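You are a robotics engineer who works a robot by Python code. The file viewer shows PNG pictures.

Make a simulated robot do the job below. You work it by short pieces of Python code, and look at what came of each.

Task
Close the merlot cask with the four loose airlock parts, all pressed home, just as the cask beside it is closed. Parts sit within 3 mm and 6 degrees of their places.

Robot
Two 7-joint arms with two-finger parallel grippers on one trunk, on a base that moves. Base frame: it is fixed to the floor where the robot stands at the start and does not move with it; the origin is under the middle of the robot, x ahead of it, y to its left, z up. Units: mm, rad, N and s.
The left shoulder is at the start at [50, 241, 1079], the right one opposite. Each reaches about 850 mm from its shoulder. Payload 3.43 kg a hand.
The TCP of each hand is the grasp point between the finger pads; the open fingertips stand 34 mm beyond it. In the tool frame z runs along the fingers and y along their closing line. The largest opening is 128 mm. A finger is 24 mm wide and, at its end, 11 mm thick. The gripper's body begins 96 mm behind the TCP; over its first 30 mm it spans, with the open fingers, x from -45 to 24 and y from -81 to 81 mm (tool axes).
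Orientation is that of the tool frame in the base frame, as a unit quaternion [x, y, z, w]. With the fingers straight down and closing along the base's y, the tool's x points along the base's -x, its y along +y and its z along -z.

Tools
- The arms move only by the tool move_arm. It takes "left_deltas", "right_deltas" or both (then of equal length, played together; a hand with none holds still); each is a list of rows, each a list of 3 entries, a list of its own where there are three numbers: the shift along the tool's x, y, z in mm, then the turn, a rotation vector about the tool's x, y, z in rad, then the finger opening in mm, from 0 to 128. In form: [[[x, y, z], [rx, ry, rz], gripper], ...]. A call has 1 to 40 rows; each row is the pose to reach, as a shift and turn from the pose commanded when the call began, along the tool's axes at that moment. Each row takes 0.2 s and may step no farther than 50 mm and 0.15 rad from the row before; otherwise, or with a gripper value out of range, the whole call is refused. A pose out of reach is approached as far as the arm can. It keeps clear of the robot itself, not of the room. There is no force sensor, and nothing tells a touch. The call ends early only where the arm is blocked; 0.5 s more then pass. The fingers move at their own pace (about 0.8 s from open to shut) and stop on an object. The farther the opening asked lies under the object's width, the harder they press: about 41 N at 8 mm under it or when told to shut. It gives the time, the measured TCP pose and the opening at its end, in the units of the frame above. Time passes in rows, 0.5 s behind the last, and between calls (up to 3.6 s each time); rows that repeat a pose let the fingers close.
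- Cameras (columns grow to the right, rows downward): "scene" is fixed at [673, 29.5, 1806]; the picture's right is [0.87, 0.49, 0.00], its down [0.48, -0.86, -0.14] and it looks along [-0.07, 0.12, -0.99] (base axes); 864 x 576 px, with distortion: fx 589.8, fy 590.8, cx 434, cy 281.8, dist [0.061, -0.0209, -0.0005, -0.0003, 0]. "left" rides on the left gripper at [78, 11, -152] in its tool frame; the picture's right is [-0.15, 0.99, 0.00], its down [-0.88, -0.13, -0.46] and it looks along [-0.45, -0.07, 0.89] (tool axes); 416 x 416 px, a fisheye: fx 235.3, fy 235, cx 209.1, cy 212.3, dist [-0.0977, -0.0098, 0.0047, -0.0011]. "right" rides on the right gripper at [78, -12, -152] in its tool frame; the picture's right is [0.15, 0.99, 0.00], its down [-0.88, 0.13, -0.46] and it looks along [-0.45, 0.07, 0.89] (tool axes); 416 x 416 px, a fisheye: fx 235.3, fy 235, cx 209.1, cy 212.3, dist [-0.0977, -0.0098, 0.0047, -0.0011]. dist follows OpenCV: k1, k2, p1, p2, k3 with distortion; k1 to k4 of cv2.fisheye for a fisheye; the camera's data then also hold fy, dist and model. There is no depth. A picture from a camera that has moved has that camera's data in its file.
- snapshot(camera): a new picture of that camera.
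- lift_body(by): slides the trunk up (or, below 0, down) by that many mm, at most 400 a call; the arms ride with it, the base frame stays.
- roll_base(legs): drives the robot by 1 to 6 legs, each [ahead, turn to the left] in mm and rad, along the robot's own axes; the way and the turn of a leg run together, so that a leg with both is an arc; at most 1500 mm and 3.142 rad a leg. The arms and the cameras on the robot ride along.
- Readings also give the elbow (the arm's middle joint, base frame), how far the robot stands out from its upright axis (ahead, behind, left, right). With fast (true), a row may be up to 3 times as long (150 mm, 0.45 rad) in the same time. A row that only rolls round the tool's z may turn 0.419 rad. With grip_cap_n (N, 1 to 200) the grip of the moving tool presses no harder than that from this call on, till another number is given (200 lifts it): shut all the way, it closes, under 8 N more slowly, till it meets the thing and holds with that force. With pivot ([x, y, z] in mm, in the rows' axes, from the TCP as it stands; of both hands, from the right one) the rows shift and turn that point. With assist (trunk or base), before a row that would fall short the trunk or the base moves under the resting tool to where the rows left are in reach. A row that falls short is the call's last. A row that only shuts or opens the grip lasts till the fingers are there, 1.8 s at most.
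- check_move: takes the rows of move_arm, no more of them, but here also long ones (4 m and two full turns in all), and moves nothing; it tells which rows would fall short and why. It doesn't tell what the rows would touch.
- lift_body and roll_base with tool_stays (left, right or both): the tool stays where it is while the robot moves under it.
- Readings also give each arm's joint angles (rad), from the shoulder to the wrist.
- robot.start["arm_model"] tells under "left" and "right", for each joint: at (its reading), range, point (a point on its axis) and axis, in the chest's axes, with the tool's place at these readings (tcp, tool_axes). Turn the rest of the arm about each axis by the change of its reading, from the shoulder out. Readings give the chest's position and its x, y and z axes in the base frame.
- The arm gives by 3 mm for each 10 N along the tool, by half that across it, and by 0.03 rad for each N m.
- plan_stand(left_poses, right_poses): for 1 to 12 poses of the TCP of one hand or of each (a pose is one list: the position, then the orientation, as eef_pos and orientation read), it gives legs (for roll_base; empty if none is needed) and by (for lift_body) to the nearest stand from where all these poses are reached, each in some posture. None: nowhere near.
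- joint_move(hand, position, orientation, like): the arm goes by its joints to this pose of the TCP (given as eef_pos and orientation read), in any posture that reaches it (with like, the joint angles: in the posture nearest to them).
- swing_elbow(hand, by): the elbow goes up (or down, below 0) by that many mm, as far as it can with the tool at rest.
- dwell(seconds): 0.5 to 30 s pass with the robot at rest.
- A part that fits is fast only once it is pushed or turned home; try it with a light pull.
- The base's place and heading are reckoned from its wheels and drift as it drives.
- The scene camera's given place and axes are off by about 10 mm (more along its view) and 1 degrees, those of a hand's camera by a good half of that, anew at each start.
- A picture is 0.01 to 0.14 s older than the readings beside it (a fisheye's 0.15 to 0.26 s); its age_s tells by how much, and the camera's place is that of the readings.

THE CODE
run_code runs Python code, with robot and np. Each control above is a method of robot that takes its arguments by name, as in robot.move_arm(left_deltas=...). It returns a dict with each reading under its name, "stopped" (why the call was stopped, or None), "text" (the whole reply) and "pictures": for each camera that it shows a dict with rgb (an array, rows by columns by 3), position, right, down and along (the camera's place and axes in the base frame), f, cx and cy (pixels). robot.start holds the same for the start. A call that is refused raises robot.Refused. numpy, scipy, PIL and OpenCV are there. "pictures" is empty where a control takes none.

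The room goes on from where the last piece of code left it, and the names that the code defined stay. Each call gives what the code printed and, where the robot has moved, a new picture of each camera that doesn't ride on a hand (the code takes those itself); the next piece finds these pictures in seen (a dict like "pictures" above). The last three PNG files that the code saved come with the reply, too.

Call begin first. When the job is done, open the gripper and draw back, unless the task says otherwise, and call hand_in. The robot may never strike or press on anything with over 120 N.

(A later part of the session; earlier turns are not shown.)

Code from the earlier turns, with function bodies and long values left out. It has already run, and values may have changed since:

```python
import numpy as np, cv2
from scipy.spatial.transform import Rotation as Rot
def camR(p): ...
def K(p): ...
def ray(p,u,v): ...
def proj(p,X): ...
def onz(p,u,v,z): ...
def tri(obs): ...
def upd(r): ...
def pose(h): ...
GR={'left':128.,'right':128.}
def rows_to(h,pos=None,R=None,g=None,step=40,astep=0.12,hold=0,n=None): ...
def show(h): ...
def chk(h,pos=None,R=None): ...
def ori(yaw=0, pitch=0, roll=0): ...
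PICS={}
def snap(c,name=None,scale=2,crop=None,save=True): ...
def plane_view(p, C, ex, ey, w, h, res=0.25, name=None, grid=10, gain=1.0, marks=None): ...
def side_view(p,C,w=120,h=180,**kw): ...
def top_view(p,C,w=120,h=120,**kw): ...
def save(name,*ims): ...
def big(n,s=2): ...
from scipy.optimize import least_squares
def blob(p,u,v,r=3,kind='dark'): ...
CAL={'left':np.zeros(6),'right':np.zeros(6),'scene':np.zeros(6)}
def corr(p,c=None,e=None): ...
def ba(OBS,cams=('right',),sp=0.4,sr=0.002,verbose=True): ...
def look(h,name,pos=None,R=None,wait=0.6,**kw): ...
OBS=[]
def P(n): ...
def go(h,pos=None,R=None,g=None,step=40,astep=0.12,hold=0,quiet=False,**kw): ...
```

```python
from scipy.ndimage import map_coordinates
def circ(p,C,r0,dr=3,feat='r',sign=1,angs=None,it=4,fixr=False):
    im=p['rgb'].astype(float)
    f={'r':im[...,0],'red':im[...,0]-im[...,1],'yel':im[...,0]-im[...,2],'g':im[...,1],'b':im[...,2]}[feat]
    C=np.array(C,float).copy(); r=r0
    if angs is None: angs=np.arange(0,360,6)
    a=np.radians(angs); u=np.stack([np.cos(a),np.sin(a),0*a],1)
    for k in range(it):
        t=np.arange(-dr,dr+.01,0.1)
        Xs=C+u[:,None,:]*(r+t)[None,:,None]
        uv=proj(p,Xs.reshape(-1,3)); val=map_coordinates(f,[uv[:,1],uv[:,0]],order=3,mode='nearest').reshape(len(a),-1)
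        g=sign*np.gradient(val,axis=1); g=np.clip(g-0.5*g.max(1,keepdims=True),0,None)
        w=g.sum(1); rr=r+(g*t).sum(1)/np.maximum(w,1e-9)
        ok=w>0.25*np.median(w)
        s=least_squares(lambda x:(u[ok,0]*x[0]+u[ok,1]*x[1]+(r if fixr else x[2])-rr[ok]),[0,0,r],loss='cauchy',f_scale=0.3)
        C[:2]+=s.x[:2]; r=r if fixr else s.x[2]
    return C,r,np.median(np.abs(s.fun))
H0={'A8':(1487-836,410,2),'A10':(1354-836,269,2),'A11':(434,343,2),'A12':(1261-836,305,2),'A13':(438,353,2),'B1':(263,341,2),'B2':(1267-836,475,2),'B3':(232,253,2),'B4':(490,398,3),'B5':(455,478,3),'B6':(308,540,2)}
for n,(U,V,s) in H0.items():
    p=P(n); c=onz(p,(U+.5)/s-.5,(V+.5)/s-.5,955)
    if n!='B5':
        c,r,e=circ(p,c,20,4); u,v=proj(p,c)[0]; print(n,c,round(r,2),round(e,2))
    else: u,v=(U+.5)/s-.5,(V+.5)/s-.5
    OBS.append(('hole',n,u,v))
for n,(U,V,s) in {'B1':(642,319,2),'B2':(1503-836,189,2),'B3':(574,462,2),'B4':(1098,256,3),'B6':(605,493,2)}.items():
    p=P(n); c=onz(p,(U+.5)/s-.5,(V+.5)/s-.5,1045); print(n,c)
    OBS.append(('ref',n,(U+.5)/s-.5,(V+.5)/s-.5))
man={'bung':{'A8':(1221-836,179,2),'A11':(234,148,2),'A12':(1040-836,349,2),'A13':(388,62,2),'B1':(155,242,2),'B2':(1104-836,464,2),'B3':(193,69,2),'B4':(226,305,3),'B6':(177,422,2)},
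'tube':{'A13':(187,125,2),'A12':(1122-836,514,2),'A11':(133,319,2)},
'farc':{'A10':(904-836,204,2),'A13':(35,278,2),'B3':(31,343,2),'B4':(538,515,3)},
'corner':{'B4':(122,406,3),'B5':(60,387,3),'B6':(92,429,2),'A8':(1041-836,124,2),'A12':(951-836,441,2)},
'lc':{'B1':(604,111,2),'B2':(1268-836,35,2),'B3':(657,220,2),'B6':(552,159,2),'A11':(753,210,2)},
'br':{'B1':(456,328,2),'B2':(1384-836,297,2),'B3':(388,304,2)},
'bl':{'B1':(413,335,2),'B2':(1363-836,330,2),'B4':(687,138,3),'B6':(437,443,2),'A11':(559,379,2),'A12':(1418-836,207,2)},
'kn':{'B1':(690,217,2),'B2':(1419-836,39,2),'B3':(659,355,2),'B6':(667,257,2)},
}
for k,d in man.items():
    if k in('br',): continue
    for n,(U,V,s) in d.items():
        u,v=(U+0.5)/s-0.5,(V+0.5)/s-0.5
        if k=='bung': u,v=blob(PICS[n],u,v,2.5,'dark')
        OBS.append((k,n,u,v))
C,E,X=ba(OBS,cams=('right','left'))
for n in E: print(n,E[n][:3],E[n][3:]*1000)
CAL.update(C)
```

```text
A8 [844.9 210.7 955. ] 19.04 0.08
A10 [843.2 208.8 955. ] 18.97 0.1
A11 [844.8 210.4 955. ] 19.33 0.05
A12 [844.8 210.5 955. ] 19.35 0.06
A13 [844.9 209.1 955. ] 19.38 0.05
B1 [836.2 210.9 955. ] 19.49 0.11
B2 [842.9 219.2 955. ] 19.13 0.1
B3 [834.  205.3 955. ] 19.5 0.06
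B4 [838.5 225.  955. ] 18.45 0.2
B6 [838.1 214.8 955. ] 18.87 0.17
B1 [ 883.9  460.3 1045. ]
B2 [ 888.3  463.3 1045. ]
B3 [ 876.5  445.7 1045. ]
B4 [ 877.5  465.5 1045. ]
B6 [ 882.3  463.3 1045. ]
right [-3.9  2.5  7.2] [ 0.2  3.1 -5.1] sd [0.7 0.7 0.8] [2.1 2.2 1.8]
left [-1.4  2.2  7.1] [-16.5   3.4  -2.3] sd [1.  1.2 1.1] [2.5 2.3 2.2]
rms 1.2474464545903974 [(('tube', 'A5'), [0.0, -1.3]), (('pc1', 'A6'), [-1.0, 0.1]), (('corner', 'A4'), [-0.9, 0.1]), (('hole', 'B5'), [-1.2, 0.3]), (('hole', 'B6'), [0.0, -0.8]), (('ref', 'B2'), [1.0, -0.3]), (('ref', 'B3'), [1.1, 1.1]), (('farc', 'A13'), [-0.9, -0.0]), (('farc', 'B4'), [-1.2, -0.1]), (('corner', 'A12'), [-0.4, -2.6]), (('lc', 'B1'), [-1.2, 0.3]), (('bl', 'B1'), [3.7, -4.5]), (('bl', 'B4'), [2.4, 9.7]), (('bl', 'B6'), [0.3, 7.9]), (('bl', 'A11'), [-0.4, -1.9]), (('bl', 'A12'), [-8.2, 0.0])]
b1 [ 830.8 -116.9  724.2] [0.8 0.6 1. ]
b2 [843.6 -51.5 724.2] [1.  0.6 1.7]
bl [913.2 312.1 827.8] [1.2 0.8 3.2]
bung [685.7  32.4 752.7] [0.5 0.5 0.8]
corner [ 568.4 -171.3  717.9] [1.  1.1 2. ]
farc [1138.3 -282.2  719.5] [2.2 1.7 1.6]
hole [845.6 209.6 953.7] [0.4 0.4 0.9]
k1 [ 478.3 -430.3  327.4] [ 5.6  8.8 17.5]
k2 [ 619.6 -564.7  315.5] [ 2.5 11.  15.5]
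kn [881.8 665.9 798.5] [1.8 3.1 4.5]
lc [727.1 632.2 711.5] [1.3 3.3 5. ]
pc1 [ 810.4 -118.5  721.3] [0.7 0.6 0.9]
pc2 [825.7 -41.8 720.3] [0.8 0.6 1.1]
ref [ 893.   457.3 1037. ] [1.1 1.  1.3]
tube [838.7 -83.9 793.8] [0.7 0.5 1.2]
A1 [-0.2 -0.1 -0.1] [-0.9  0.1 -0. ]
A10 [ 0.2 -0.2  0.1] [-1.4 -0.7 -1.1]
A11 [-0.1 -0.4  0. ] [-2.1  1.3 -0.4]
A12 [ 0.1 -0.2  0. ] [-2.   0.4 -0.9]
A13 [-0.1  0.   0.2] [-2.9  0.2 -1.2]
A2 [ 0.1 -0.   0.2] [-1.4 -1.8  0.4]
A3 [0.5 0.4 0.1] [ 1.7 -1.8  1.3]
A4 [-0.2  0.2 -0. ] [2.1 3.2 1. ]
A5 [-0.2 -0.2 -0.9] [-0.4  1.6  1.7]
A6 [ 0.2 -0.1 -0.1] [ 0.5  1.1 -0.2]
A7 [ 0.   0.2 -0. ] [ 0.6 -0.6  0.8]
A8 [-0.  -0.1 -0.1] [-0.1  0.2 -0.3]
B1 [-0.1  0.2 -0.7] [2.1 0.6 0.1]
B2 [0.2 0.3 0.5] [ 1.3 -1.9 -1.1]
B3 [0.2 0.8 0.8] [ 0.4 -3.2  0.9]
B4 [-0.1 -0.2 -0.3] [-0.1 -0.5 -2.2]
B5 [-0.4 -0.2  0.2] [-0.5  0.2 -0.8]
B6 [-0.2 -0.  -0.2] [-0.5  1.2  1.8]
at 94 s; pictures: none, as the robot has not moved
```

```python
OBS=[o for o in OBS if o[0]!='bl' and o[:2] not in (('corner','A12'),('tube','A11'),('tube','A12'),('tube','A13'))]
C,E,X=ba(OBS,cams=('right','left')); CAL.update(C)
ref=X['ref']; hole=X['hole']
save('a',side_view(P('B5'),[ref[0],ref[1],985],90,130,res=0.16,grid=5,gain=1.6),side_view(P('B4'),[ref[0],ref[1],985],90,130,res=0.16,grid=5,gain=1.6),side_view(P('A10'),[ref[0],ref[1],985],90,130,res=0.16,grid=5,gain=1.3))
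save('b',side_view(P('B5'),[hole[0],hole[1],950],90,90,res=0.16,grid=5,gain=1.6),top_view(P('A11'),hole,90,90,res=0.16,grid=5,gain=1.6),top_view(P('A10'),hole,90,90,res=0.16,grid=5,gain=1.6))
for n in ('A8','A10','A11','A12','A13','B1','B2','B3','B4'): print(n,circ(P(n),hole,19.3))
```

```text
right [-4.7  2.3  6.7] [-0.6  6.4 -4.1] sd [0.7 0.7 0.8] [2.1 2.2 1.9]
left [-1.8  2.2  7.9] [-15.5   3.1  -2.4] sd [0.9 1.2 1.2] [2.4 2.3 2.2]
rms 0.3474286885059832 [(('tube', 'A3'), [0.2, 0.8]), (('pc1', 'A6'), [-0.9, 0.1]), (('farc', 'A5'), [0.8, -0.3]), (('hole', 'B1'), [0.8, -0.3]), (('hole', 'B5'), [-1.0, 0.4]), (('ref', 'B2'), [1.1, -0.2]), (('ref', 'B3'), [0.9, 0.8]), (('farc', 'A13'), [-1.4, -0.0]), (('farc', 'B4'), [-1.1, 0.1]), (('lc', 'B1'), [-0.9, 0.2])]
b1 [ 830.8 -116.8  724.1] [0.7 0.6 0.9]
b2 [843.8 -51.3 724.1] [1.  0.6 1.7]
bung [685.6  32.8 752.5] [0.4 0.5 0.8]
corner [ 567.9 -171.3  717.1] [1.  1.1 2.1]
farc [1137.5 -280.9  719.5] [2.2 1.7 1.6]
hole [845.5 209.7 953.6] [0.4 0.4 0.9]
k1 [ 478.4 -429.5  325.8] [ 5.4  8.6 17.3]
k2 [ 620.4 -562.   316.8] [ 2.4 10.2 14.2]
kn [881.5 665.5 797.8] [1.8 3.2 4.6]
lc [727.  630.6 715.3] [1.3 2.9 4.6]
pc1 [ 810.4 -118.5  721.2] [0.7 0.6 0.9]
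pc2 [825.8 -41.6 720.2] [0.8 0.6 1.1]
ref [ 892.9  456.9 1036. ] [1.1 1.  1.3]
tube [837.2 -84.2 796.3] [1.2 0.5 1.3]
A8 (array([845.7, 210.5, 953.6]), np.float64(19.02641949286645), np.float64(0.09420134746990527))
A10 (array([845.1, 209.7, 953.6]), np.float64(19.127166563436326), np.float64(0.11327286088618571))
A11 (array([845.4, 209.8, 953.6]), np.float64(19.44489047737165), np.float64(0.06102220849656348))
A12 (array([845.3, 209.7, 953.6]), np.float64(19.49052714280545), np.float64(0.0604196831448629))
A13 (array([845.5, 209.6, 953.6]), np.float64(19.50355472300838), np.float64(0.04082234676543628))
B1 (array([845.4, 208.2, 953.6]), np.float64(19.28664016372916), np.float64(0.08943340262896271))
B2 (array([845.5, 210.3, 953.6]), np.float64(19.15819783262776), np.float64(0.08863935696818359))
B3 (array([845.4, 209.5, 953.6]), np.float64(19.4173982861881), np.float64(0.07104573240187051))
B4 (array([845.5, 209.5, 953.6]), np.float64(19.02505869386177), np.float64(0.11809735751518247))
at 94 s; pictures: a.png, b.png
```

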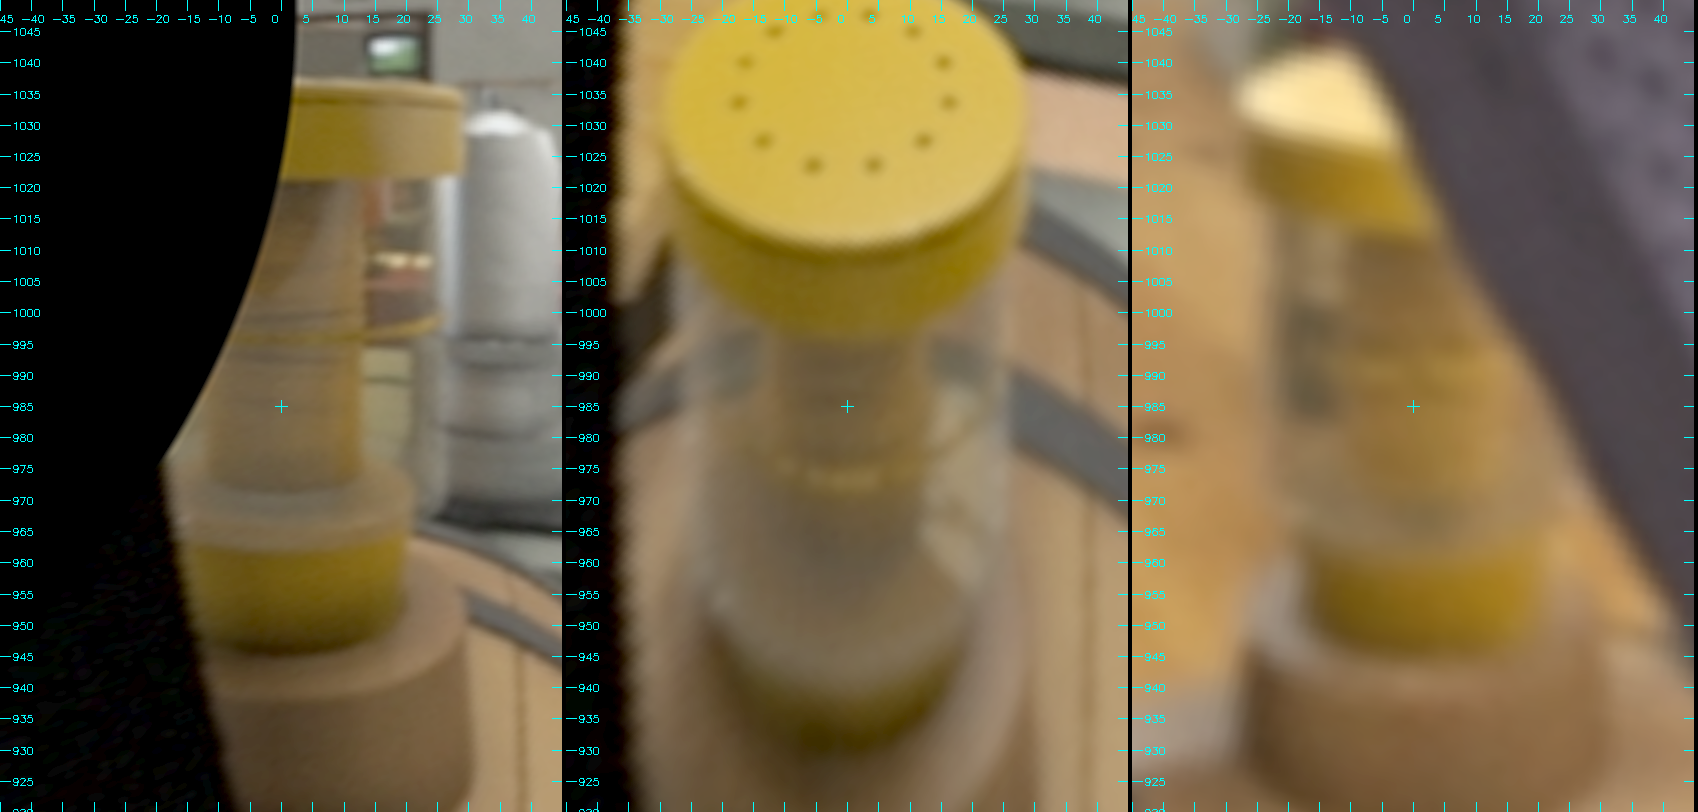

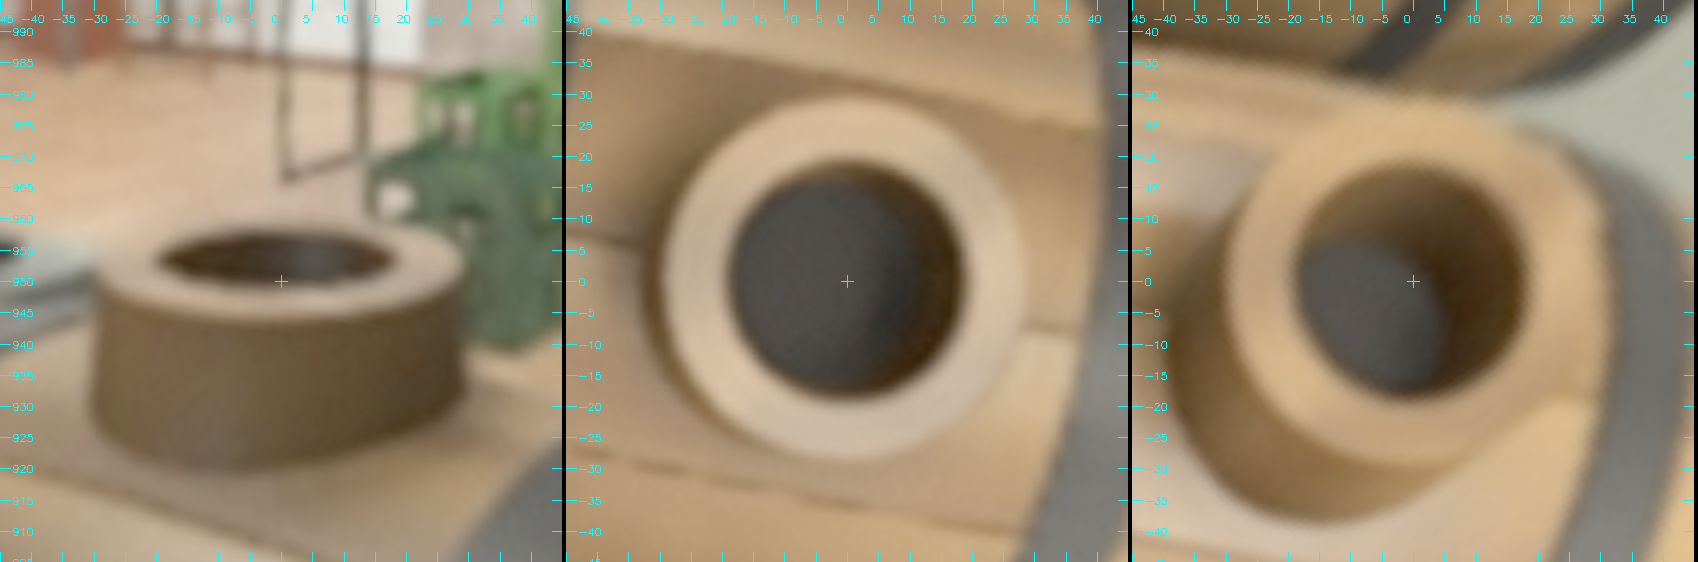

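```python
go('right',[700,30,1030],ori(-12,0),g=0)
look('right','F0')
look('right','F1',[685.6,32.8,830],ori(-12,0),g=64)
def Pc(n): return corr(PICS[n])
def tool_view(n,z=34,w=100,h=60,**kw):
    p=Pc(n); M=p['tR'].as_matrix()
    return plane_view(p,p['tp']+M[:,2]*z,M[:,1],M[:,0],w,h,**kw)
save('a',tool_view('F0',res=0.125,grid=5,gain=1.8),tool_view('F1',res=0.125,grid=5,gain=1.8))
print(circ(Pc('F1'),[685.6,32.8,752.5],21,3,'red',-1,angs=np.arange(-100,100,5)),circ(Pc('F1'),[685.6,32.8,752.5],6,2,'r',1))
save('b',big('F1'))
```

```text
right t 96.0 p [ 698.    29.1 1031. ] z [-0.002, 0.004, -1.0] y [0.207, 0.978, 0.004] w 0.2 q [2.248, 0.857, -1.773, 1.991, -1.04, 1.681, -2.011] elb [507.2, -200.3, 1222.8] chest [378.2, 300.0, 1089.8] stop None
right t 98.3 p [687.9  32.1 828.1] z [0.004, -0.0, -1.0] y [0.205, 0.979, 0.0] w 63.1 q [1.913, 0.883, -2.046, 2.218, -1.524, 1.278, -1.854] elb [534.5, -211.6, 1148.4] chest [378.9, 299.4, 1086.7] stop None
(array([685.8,  31.3, 752.5]), np.float64(21.013552878088618), np.float64(0.04410624799632323)) (array([686.3,  31.3, 752.5]), np.float64(5.879881183748279), np.float64(0.10982348983884549))
at 99 s; pictures: scene, a.png, b.png
```

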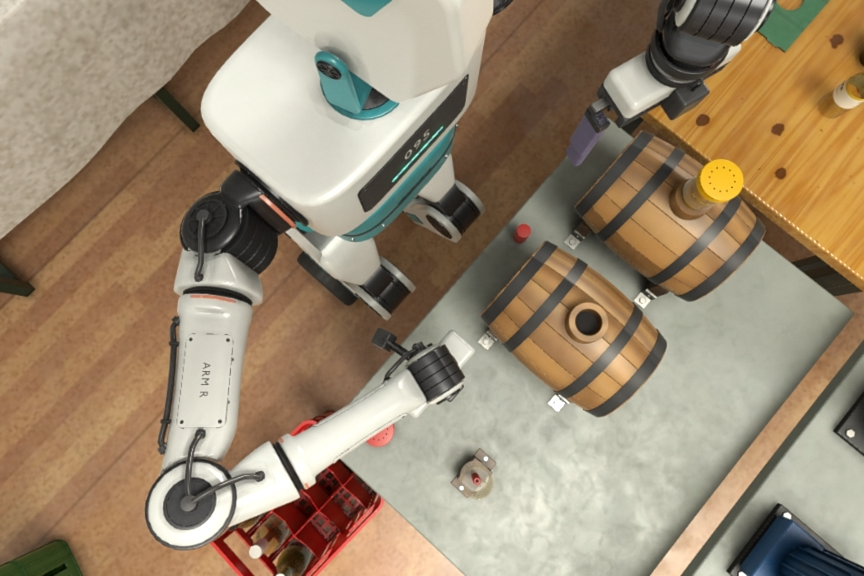

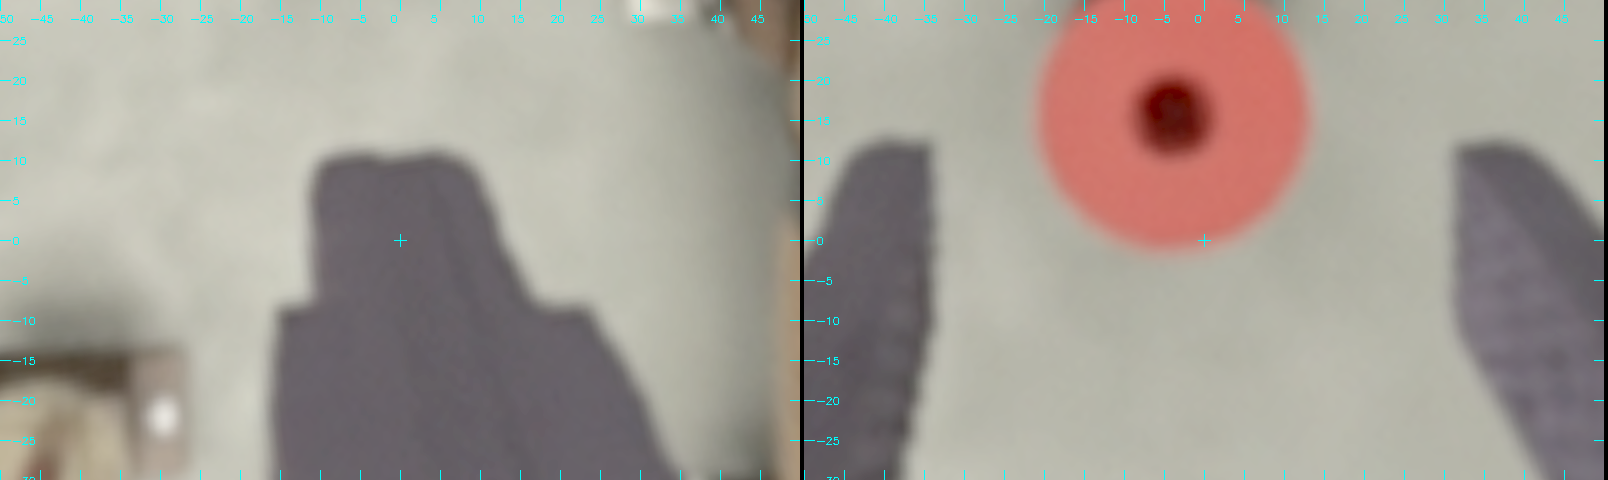

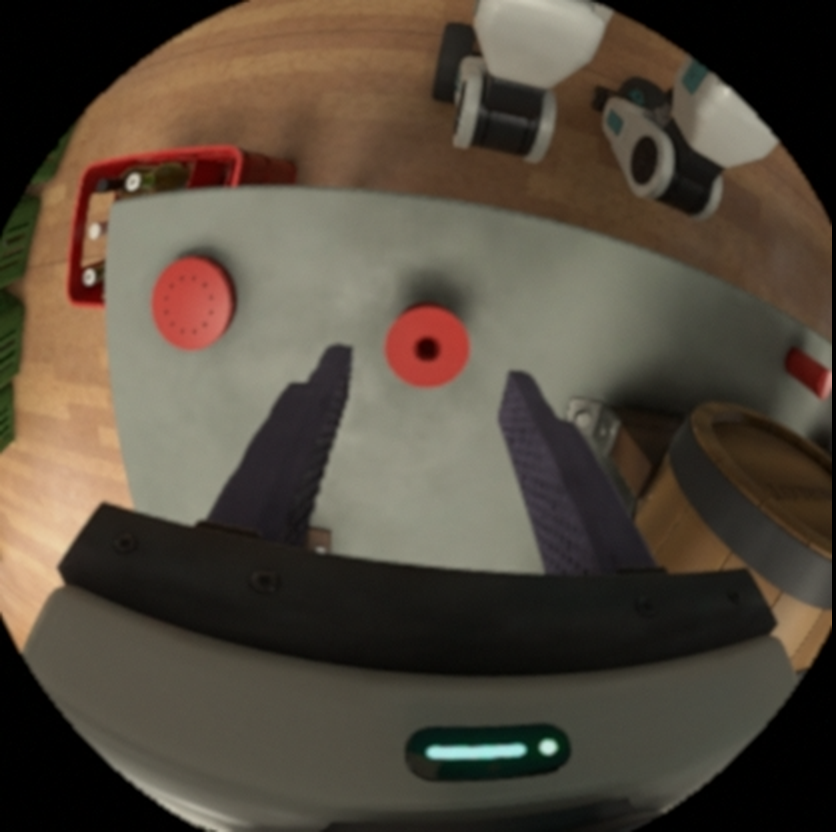

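```python
save('a',tool_view('B4',w=170,res=0.125,grid=5,gain=1.8));save('b',tool_view('B1',w=170,res=0.125,grid=5,gain=1.8));save('c',tool_view('A3',w=170,res=0.125,grid=5,gain=1.8))
```

```text
at 99 s; pictures: a.png, b.png, c.png
```

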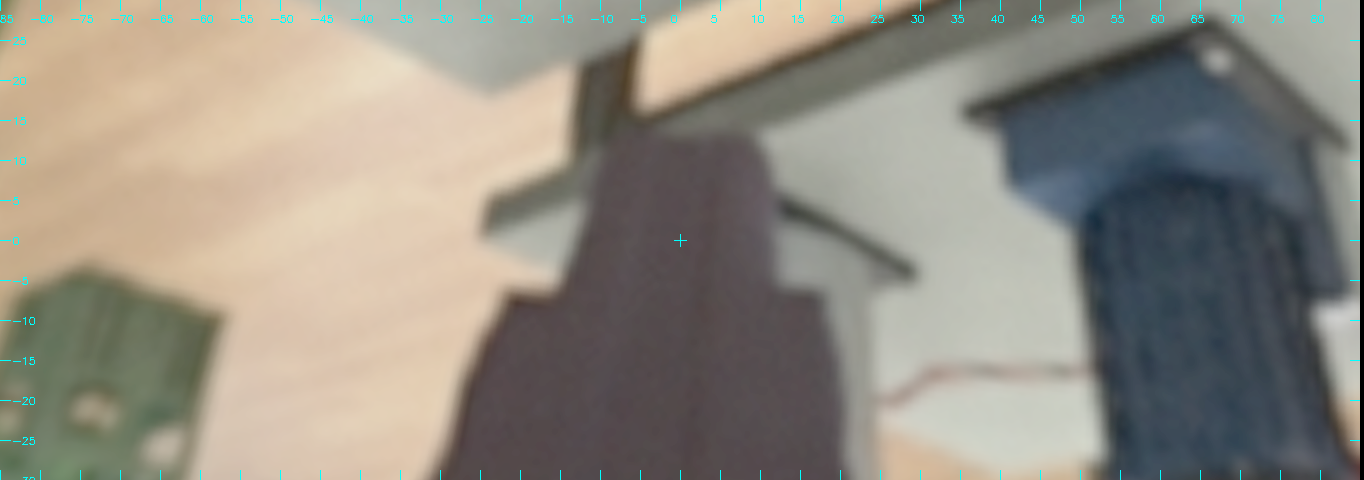

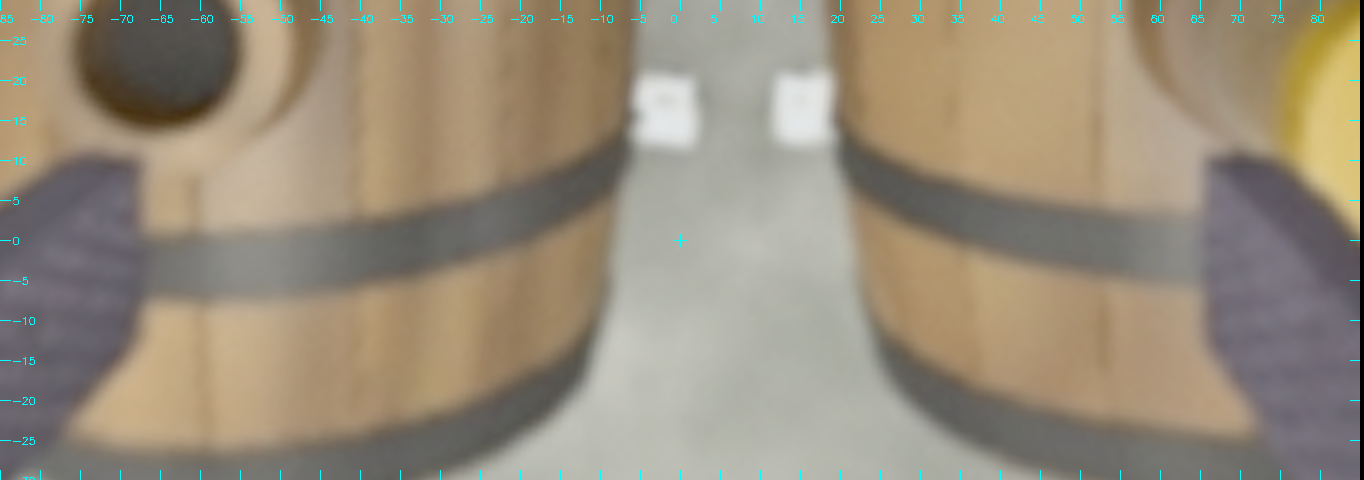

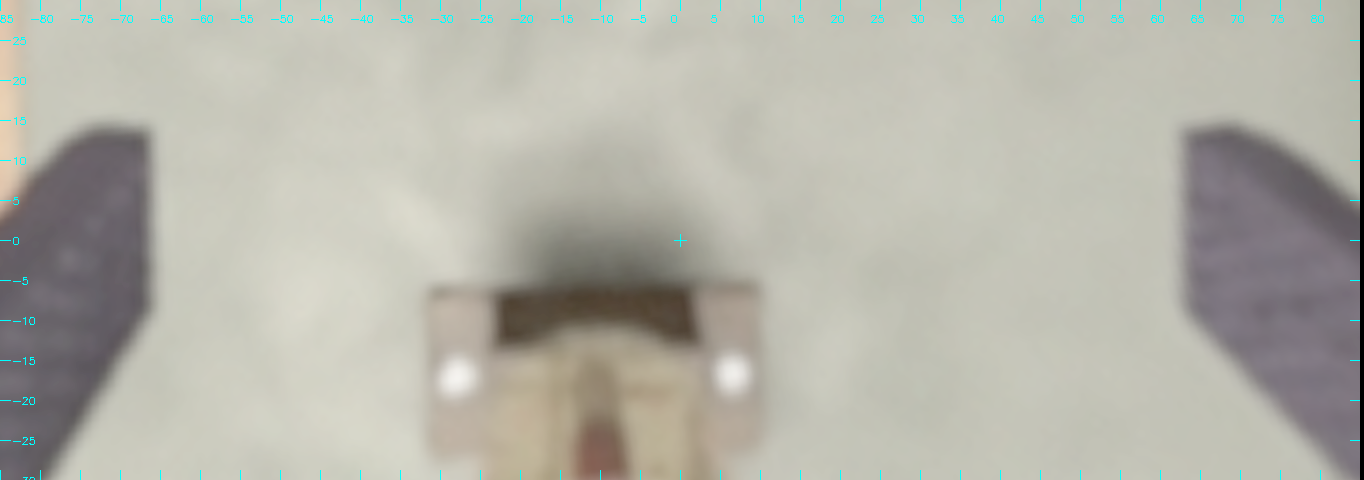

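```python
REL={'left':[],'right':[]}
for n,p in PICS.items():
    if n[0] in 'ABF':
        t=p['tR'].inv().apply(p['position']-p['tp']); Rr=p['tR'].inv()*Rot.from_matrix(camR(p))
        REL[p['cam']].append((n,t,Rr))
for h in REL:
    Rm=Rot.concatenate([r for _,_,r in REL[h]]).mean(); tm=np.mean([t for _,t,_ in REL[h]],0)
    print(h,tm,Rm.as_matrix().T.round(4).tolist())
    for n,t,r in REL[h]: print(n,t-tm,(r*Rm.inv()).as_rotvec()*1000)
for i in range(3):
    r=robot.snapshot(camera='right'); print(r['pictures']['right']['position'],r['pictures']['right']['along'].tolist(), [k for k in r if k!='pictures'])
    r=upd(robot.dwell(seconds=0.5)); print(r['right_eef_pos'],r['right_orientation'],r['right_joint angles'])
```

```text
left [  78.    12.1 -152.6] [[-0.1466, 0.9892, -0.0003], [-0.8805, -0.1307, -0.4556], [-0.4507, -0.0665, 0.8902]]
B1 [-1.9 -1.2 -2.4] [ 0.3 -0.5  0.2]
B2 [-0.2 -0.2  1.9] [-2.2 -0.2  0.7]
B3 [0.1 0.5 0. ] [ 3.6  3.6 -0.9]
B4 [ 0.2 -0.3 -1. ] [-1.6 -1.5 -2.5]
B5 [-0.1 -0.2  0.7] [-0.   1.3 -0.9]
B6 [1.9 1.5 0.9] [-0.1 -2.8  3.3]
right [  78.6  -12.  -151.8] [[0.1468, 0.9892, 0.0011], [-0.8807, 0.1312, -0.4551], [-0.4504, 0.0659, 0.8904]]
A1 [ 0.4  0.4 -0.9] [-0.6  0.4 -1.4]
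A2 [-1.4 -0.9  0.3] [-2.4  0.8  1.4]
A3 [ 0.4 -0.3  1.1] [2.7 2.5 0.2]
A4 [ 0.1 -0.3 -0.9] [ 1.8  1.4 -1.3]
A5 [ 0.5  0.5 -0.9] [-0.3 -1.8 -0.1]
A6 [ 0.5  0.4 -0.6] [ 0.8 -1.6 -1. ]
A7 [ 1.8  0.8 -1.4] [-1.3  0.1 -0.3]
A8 [-1.   0.9  0.6] [1.4 0.8 1.9]
A9 [ 0.3 -1.4  1.1] [0.4 1.  2.5]
A10 [ 1.2  1.6 -1.6] [-0.1  0.9 -1.2]
A11 [0.1 0.5 1.1] [-1.2  0.1  0. ]
A12 [-1.3 -0.8  0.1] [ 1.1  0.9 -0.7]
A13 [ 0.4 -0.5  0.5] [-1.7 -1.1 -1.2]
F0 [-2.  -0.5  1.1] [-1.3 -1.6 -1.9]
F1 [-0.1 -0.4  0.4] [ 0.5 -2.9  2.9]
[608.2  36.  979.4] [0.4602, -0.0304, -0.8873] ['stopped', 'text', 'taken']
[688.2, 31.9, 828.4] [0.103, 0.995, 0.0, 0.002] [1.913, 0.883, -2.046, 2.217, -1.524, 1.278, -1.855]
[608.3  36.  979.5] [0.4602, -0.0305, -0.8873] ['stopped', 'text', 'taken']
[688.2, 31.9, 828.3] [0.103, 0.995, 0.0, 0.002] [1.913, 0.883, -2.046, 2.217, -1.524, 1.278, -1.855]
[608.2  36.  979.5] [0.4602, -0.0305, -0.8873] ['stopped', 'text', 'taken']
[688.2, 31.9, 828.3] [0.103, 0.995, 0.0, 0.002] [1.913, 0.883, -2.046, 2.217, -1.524, 1.278, -1.855]
at 100 s; pictures: scene
```

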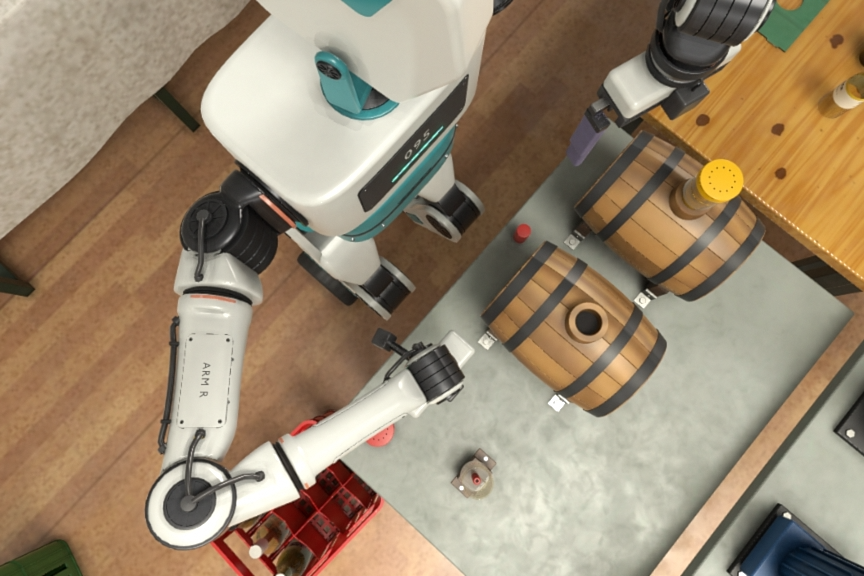

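```python
MOUNT={}
for h,t in (('left',[78.2,11.5,-152.2]),('right',[78.4,-11.9,-151.9])):
    MOUNT[h]=(np.array(t),Rot.concatenate([r for _,_,r in REL[h]]).mean())
def fuse(p):
    if p.get('fused') or p['cam']=='scene': return p
    t,Rm=MOUNT[p['cam']]
    R2=Rot.from_matrix(camR(p))*Rm.inv()
    Rf=Rot.concatenate([R2,p['tR']]).mean()
    p2=p['position']-Rf.apply(t)
    p['tp_read']=p['tp']; p['tp']=(p['tp']+p2)/2; p['tR']=Rf
    p['position']=p['tp']+Rf.apply(t); p['right'],p['down'],p['along']=(Rf*Rm).as_matrix().T; p['fused']=True
    return p
for n in PICS: fuse(PICS[n])
def look(h,name,pos=None,R=None,wait=0.6,**kw):
    if pos is not None or R is not None: go(h,pos,R,**kw)
    upd(robot.dwell(seconds=wait)); return fuse(snap(h,name,save=False))
def Pt(n,c=None):
    # the picture with its camera in the tool frame
    p=dict(PICS[n]); t,Rm=MOUNT[p['cam']]; p['position']=t; p['right'],p['down'],p['along']=Rm.as_matrix().T
    return corr(p,c)
def tool_view(n,z=34,w=100,h=60,**kw): return plane_view(Pt(n),[0,0,z],[0,1,0],[1,0,0],w,h,**kw)
C,E,X=ba(OBS,cams=('right','left'),sp=0.45,sr=0.001); CAL.update(C)
save('a',np.vstack([tool_view(n,w=170,h=40,res=0.125,grid=5,gain=1.8) for n in ('F0','F1','A3','B4','B1')]))
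```

```text
right [-4.5  3.   6.3] [ 0.3  6.5 -3. ] sd [0.6 0.7 0.7] [1.8 1.9 1.6]
left [-1.1  3.6  8.3] [-13.6   2.9  -2.8] sd [0.9 1.1 1. ] [2.1 1.9 1.8]
rms 0.3382059967781792 [(('pc1', 'A6'), [-0.9, 0.1]), (('farc', 'A5'), [1.0, -0.5]), (('corner', 'A4'), [-0.8, -0.0]), (('ref', 'B3'), [1.1, 0.4]), (('farc', 'A10'), [-0.9, -0.1]), (('farc', 'A13'), [-1.2, -0.0]), (('farc', 'B4'), [-1.1, 0.2])]
b1 [ 831.4 -116.6  724.3] [0.7 0.5 0.9]
b2 [844.5 -51.  724.3] [1.  0.6 1.7]
bung [686.   33.3 753.2] [0.4 0.5 0.7]
corner [ 568.2 -170.6  717.9] [0.9 1.  1.9]
farc [1137.6 -280.8  719.2] [2.  1.6 1.4]
hole [845.9 210.  954.6] [0.4 0.4 0.8]
k1 [ 477.9 -428.5  326. ] [ 4.7  7.5 15.5]
k2 [ 619.9 -560.8  317.4] [ 1.9  8.4 11.8]
kn [880.5 663.2 801.8] [1.6 2.7 4.1]
lc [727.3 629.1 719.4] [1.1 2.5 4. ]
pc1 [ 810.9 -118.2  721.4] [0.7 0.5 0.8]
pc2 [826.5 -41.2 720.4] [0.8 0.6 1. ]
ref [ 892.2  456.  1038. ] [1.  1.  1.2]
tube [838.  -83.9 796.4] [1.1 0.5 1.3]
at 100 s; pictures: a.png
```

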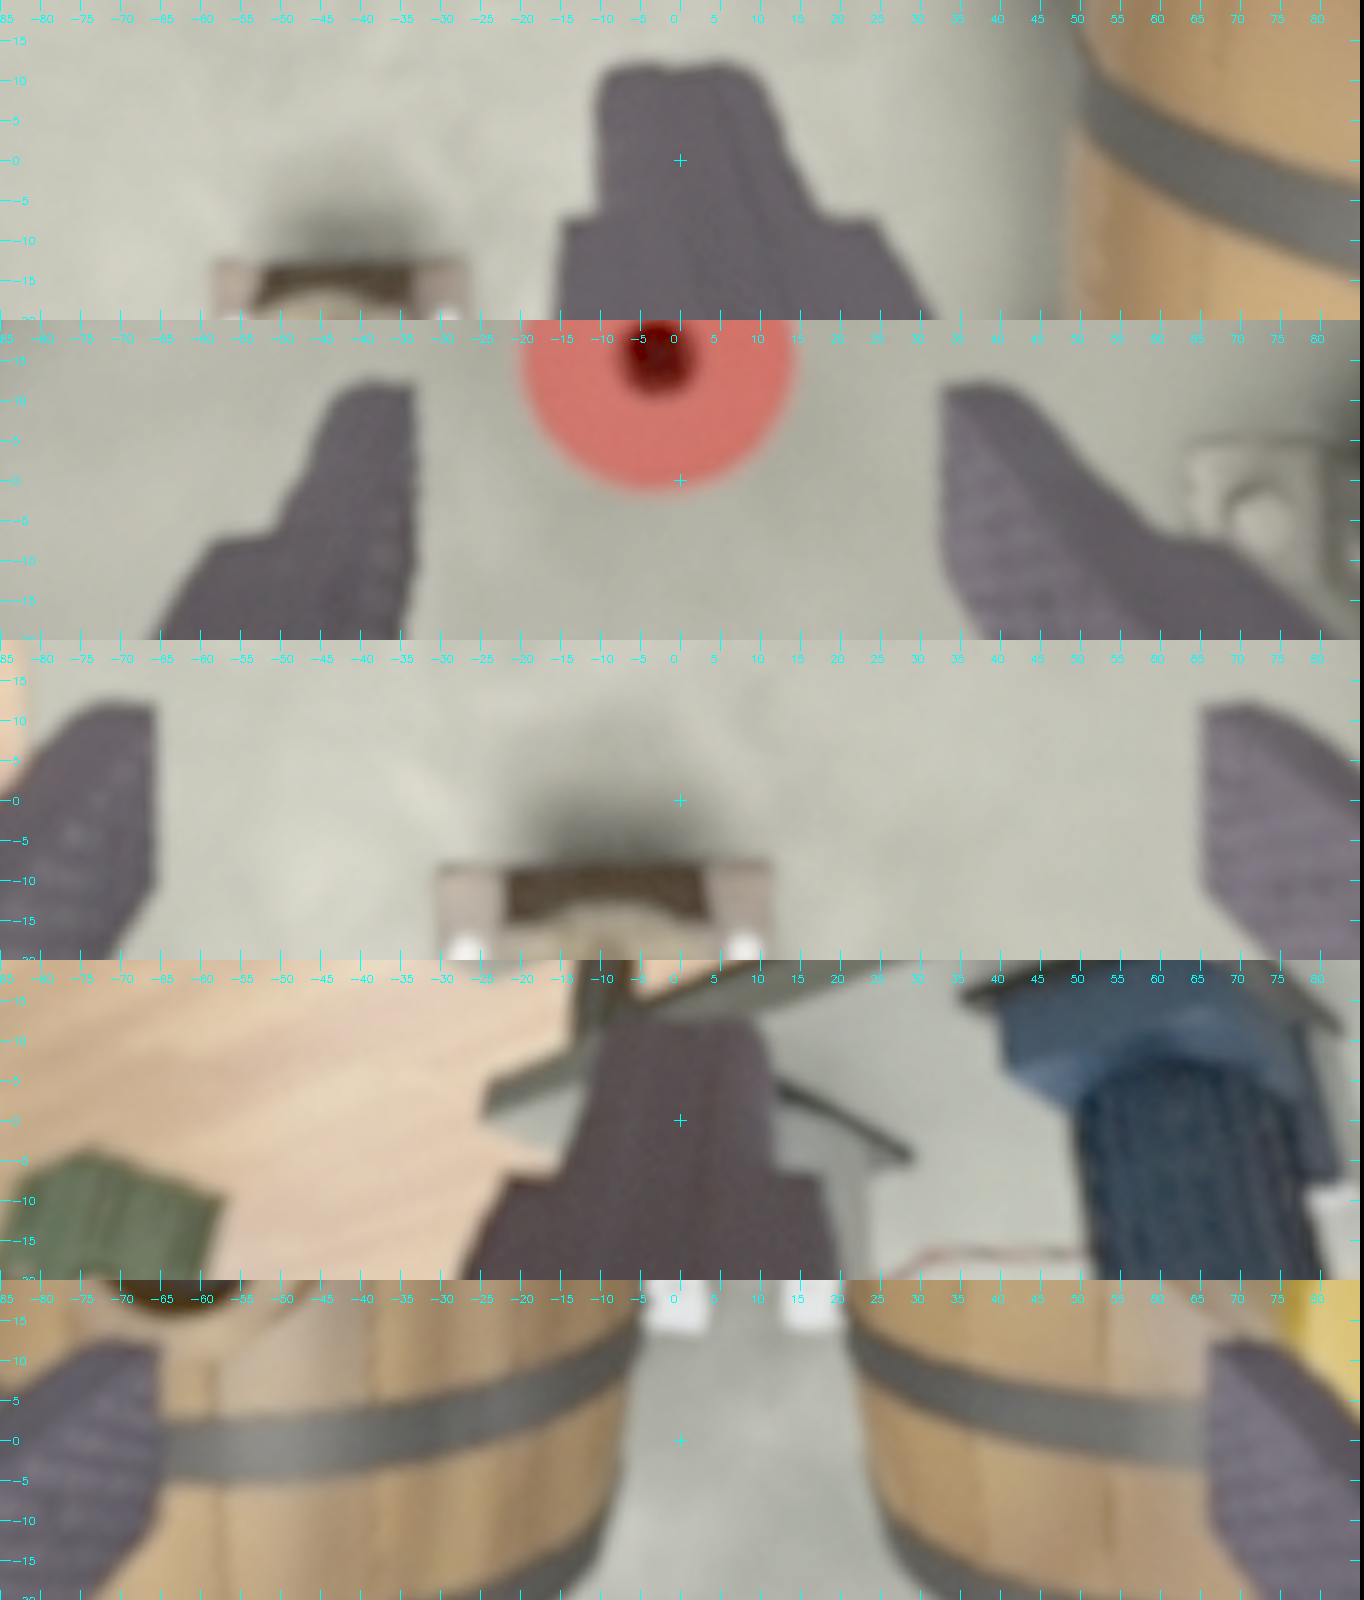

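```python
def rel(h,d=(0,0,0),g=None,n=1,hold=0,rv=(0,0,0),quiet=False,**kw):
    # shift the commanded pose by d (base axes); rv: turn in base axes
    p0,R0_=pose(h)
    if g is not None: GR[h]=float(g)
    dt=R0_.inv().apply(np.array(d,float)); rt=R0_.inv().apply(np.array(rv,float))
    rows=[[list(map(float,dt*(i+1)/n)),list(map(float,rt*(i+1)/n)),GR[h]] for i in range(n)]
    r=upd(robot.move_arm(**{h+'_deltas':rows+[rows[-1]]*hold},**kw))
    if not quiet: show(h)
    if r['stopped']: print('STOPPED',r['text']); raise Exception('stopped')
    return r
def T(n,Xw): p=PICS[n]; return p['tR'].inv().apply(np.array(Xw,float)-p['tp'])
def W(n,Xt): p=PICS[n]; return p['tp']+p['tR'].apply(np.array(Xt,float))
RD=ori(-12,0)
look('right','G0',[686,33,797],RD,step=15,hold=1)
c,r,e=circ(Pc('G0'),[686,33,753.2],21,3,'red',-1,angs=np.arange(-100,100,5)); print(c,r,e,T('G0',c),PICS['G0']['tp'])
d=c-PICS['G0']['tp']; d[2]=775-PICS['G0']['tp'][2]
rel('right',d,n=3,hold=1)
look('right','G1')
c,r,e=circ(Pc('G1'),[686,33,753.2],21,3,'red',-1,angs=np.arange(-100,100,5)); print(c,r,e,T('G1',c),PICS['G1']['tp'])
save('a',big('G1'),tool_view('G1',z=22,w=100,h=100,res=0.125,grid=5,gain=1.4))
```

```text
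right t 101.5 p [684.8  34.5 796.2] z [0.0, 0.002, -1.0] y [0.211, 0.978, 0.002] w 63.1 q [1.838, 0.869, -2.079, 2.208, -1.609, 1.225, -1.826] elb [540.2, -207.6, 1133.7] chest [378.8, 299.4, 1086.7] stop None
[685.4  33.5 753.2] 20.977439804225924 0.04370158791500778 [-0.7 -0.8 42.9] [684.9  34.3 796.2]
right t 103.0 p [685.8  33.4 777.1] z [-0.002, 0.002, -1.0] y [0.211, 0.978, 0.002] w 63.1 q [1.799, 0.848, -2.122, 2.187, -1.665, 1.176, -1.812] elb [547.4, -208.7, 1130.0] chest [378.6, 299.6, 1089.8] stop None
[685.9  33.8 753.2] 21.152602846403898 0.05319138732585316 [-0.2 -0.1 23.3] [685.7  33.9 776.5]
at 104 s; pictures: scene, a.png
```

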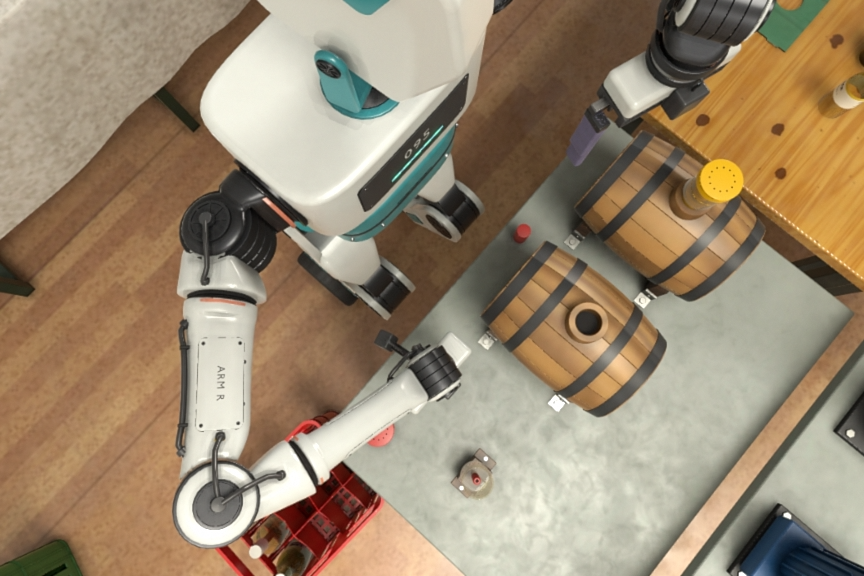

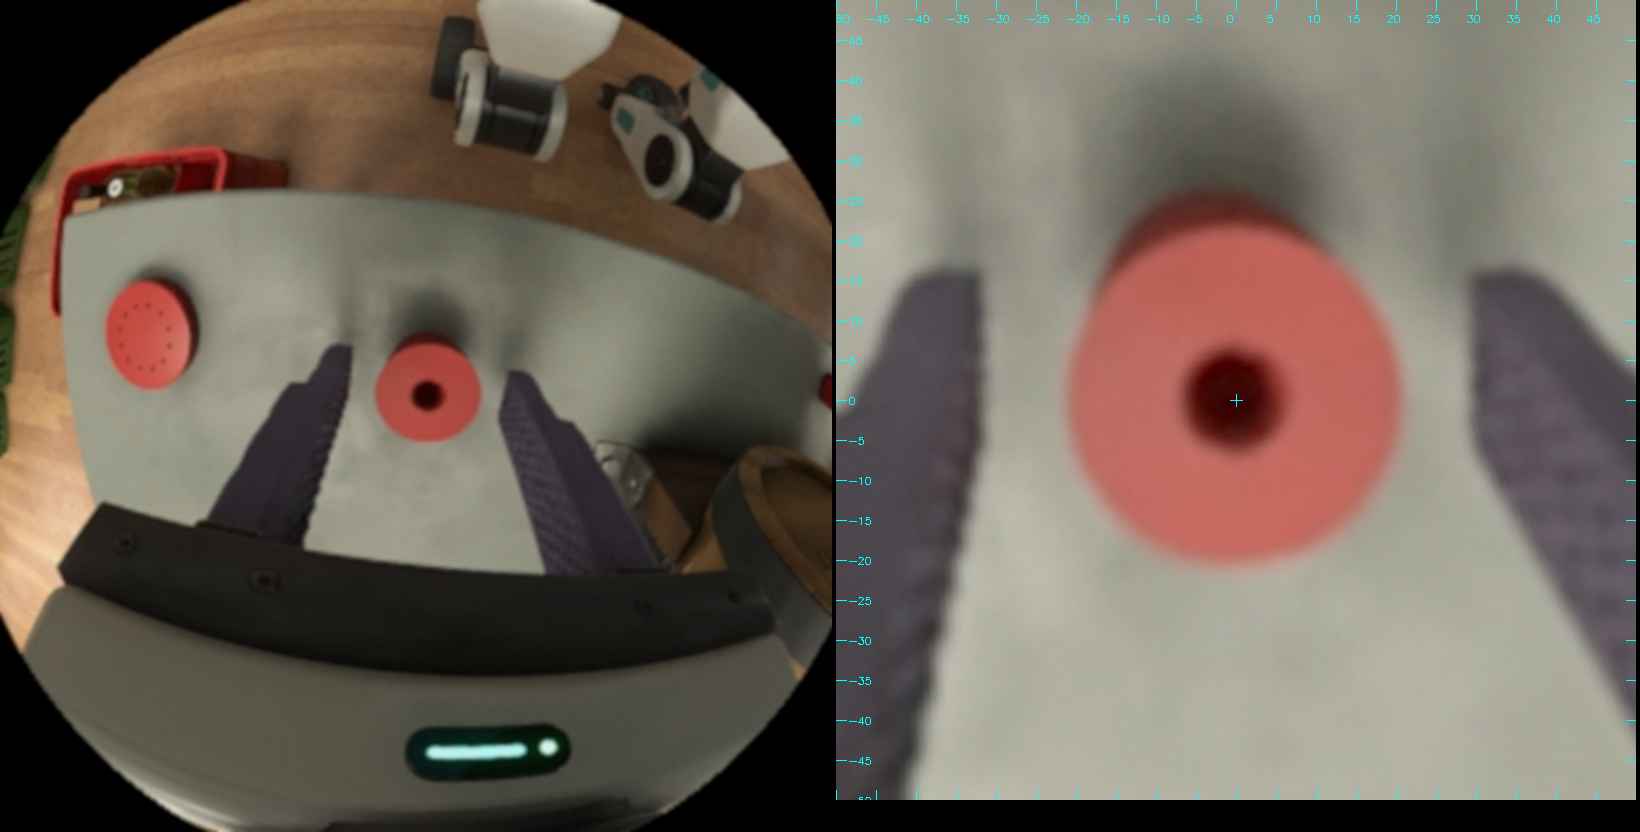

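```python
rel('right',[0,0,-2],g=48,hold=2)
rel('right',g=28,hold=4)
look('right','G2')
rel('right',[0,0,60],n=4)
look('right','G3')
for n in ('G2','G3'): print(circ(Pt(n),[0,0,21.5],21,3,'red',-1,angs=np.r_[130:230:5,-50:50:5]),circ(Pt(n),[0,0,21.5],6,2,'r',1))
save('a',tool_view('G2',z=21.5,w=100,h=100,res=0.125,grid=5,gain=1.4),tool_view('G3',z=21.5,w=100,h=100,res=0.125,grid=5,gain=1.4))
```

```text
right t 104.5 p [685.3  33.9 774.4] z [0.0, 0.002, -1.0] y [0.211, 0.978, 0.002] w 48.2 q [1.792, 0.846, -2.124, 2.187, -1.674, 1.171, -1.808] elb [549.0, -206.4, 1129.0] chest [378.6, 299.8, 1089.8] stop None
right t 105.9 p [685.3  33.9 774.6] z [0.0, 0.002, -1.0] y [0.211, 0.978, 0.002] w 41.0 q [1.794, 0.846, -2.122, 2.187, -1.672, 1.171, -1.808] elb [549.0, -206.4, 1129.0] chest [378.6, 299.8, 1089.8] stop None
right t 107.8 p [685.9  32.1 832.6] z [0.0, 0.002, -1.0] y [0.211, 0.978, 0.002] w 41.0 q [1.911, 0.89, -2.032, 2.224, -1.515, 1.29, -1.852] elb [531.4, -212.0, 1149.2] chest [378.7, 299.7, 1089.8] stop None
(array([-0.5, -0.2, 21.5]), np.float64(21.535310160192637), np.float64(0.08217776246604025)) (array([-1.2, -0.3, 21.5]), np.float64(6.278085989447484), np.float64(0.10463859834274336))
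(array([-0.5, -0.3, 21.5]), np.float64(21.445418504410753), np.float64(0.13230615835871617)) (array([-1.2, -0.3, 21.5]), np.float64(6.305295686451032), np.float64(0.1016762812367813))
at 108 s; pictures: scene, a.png
```

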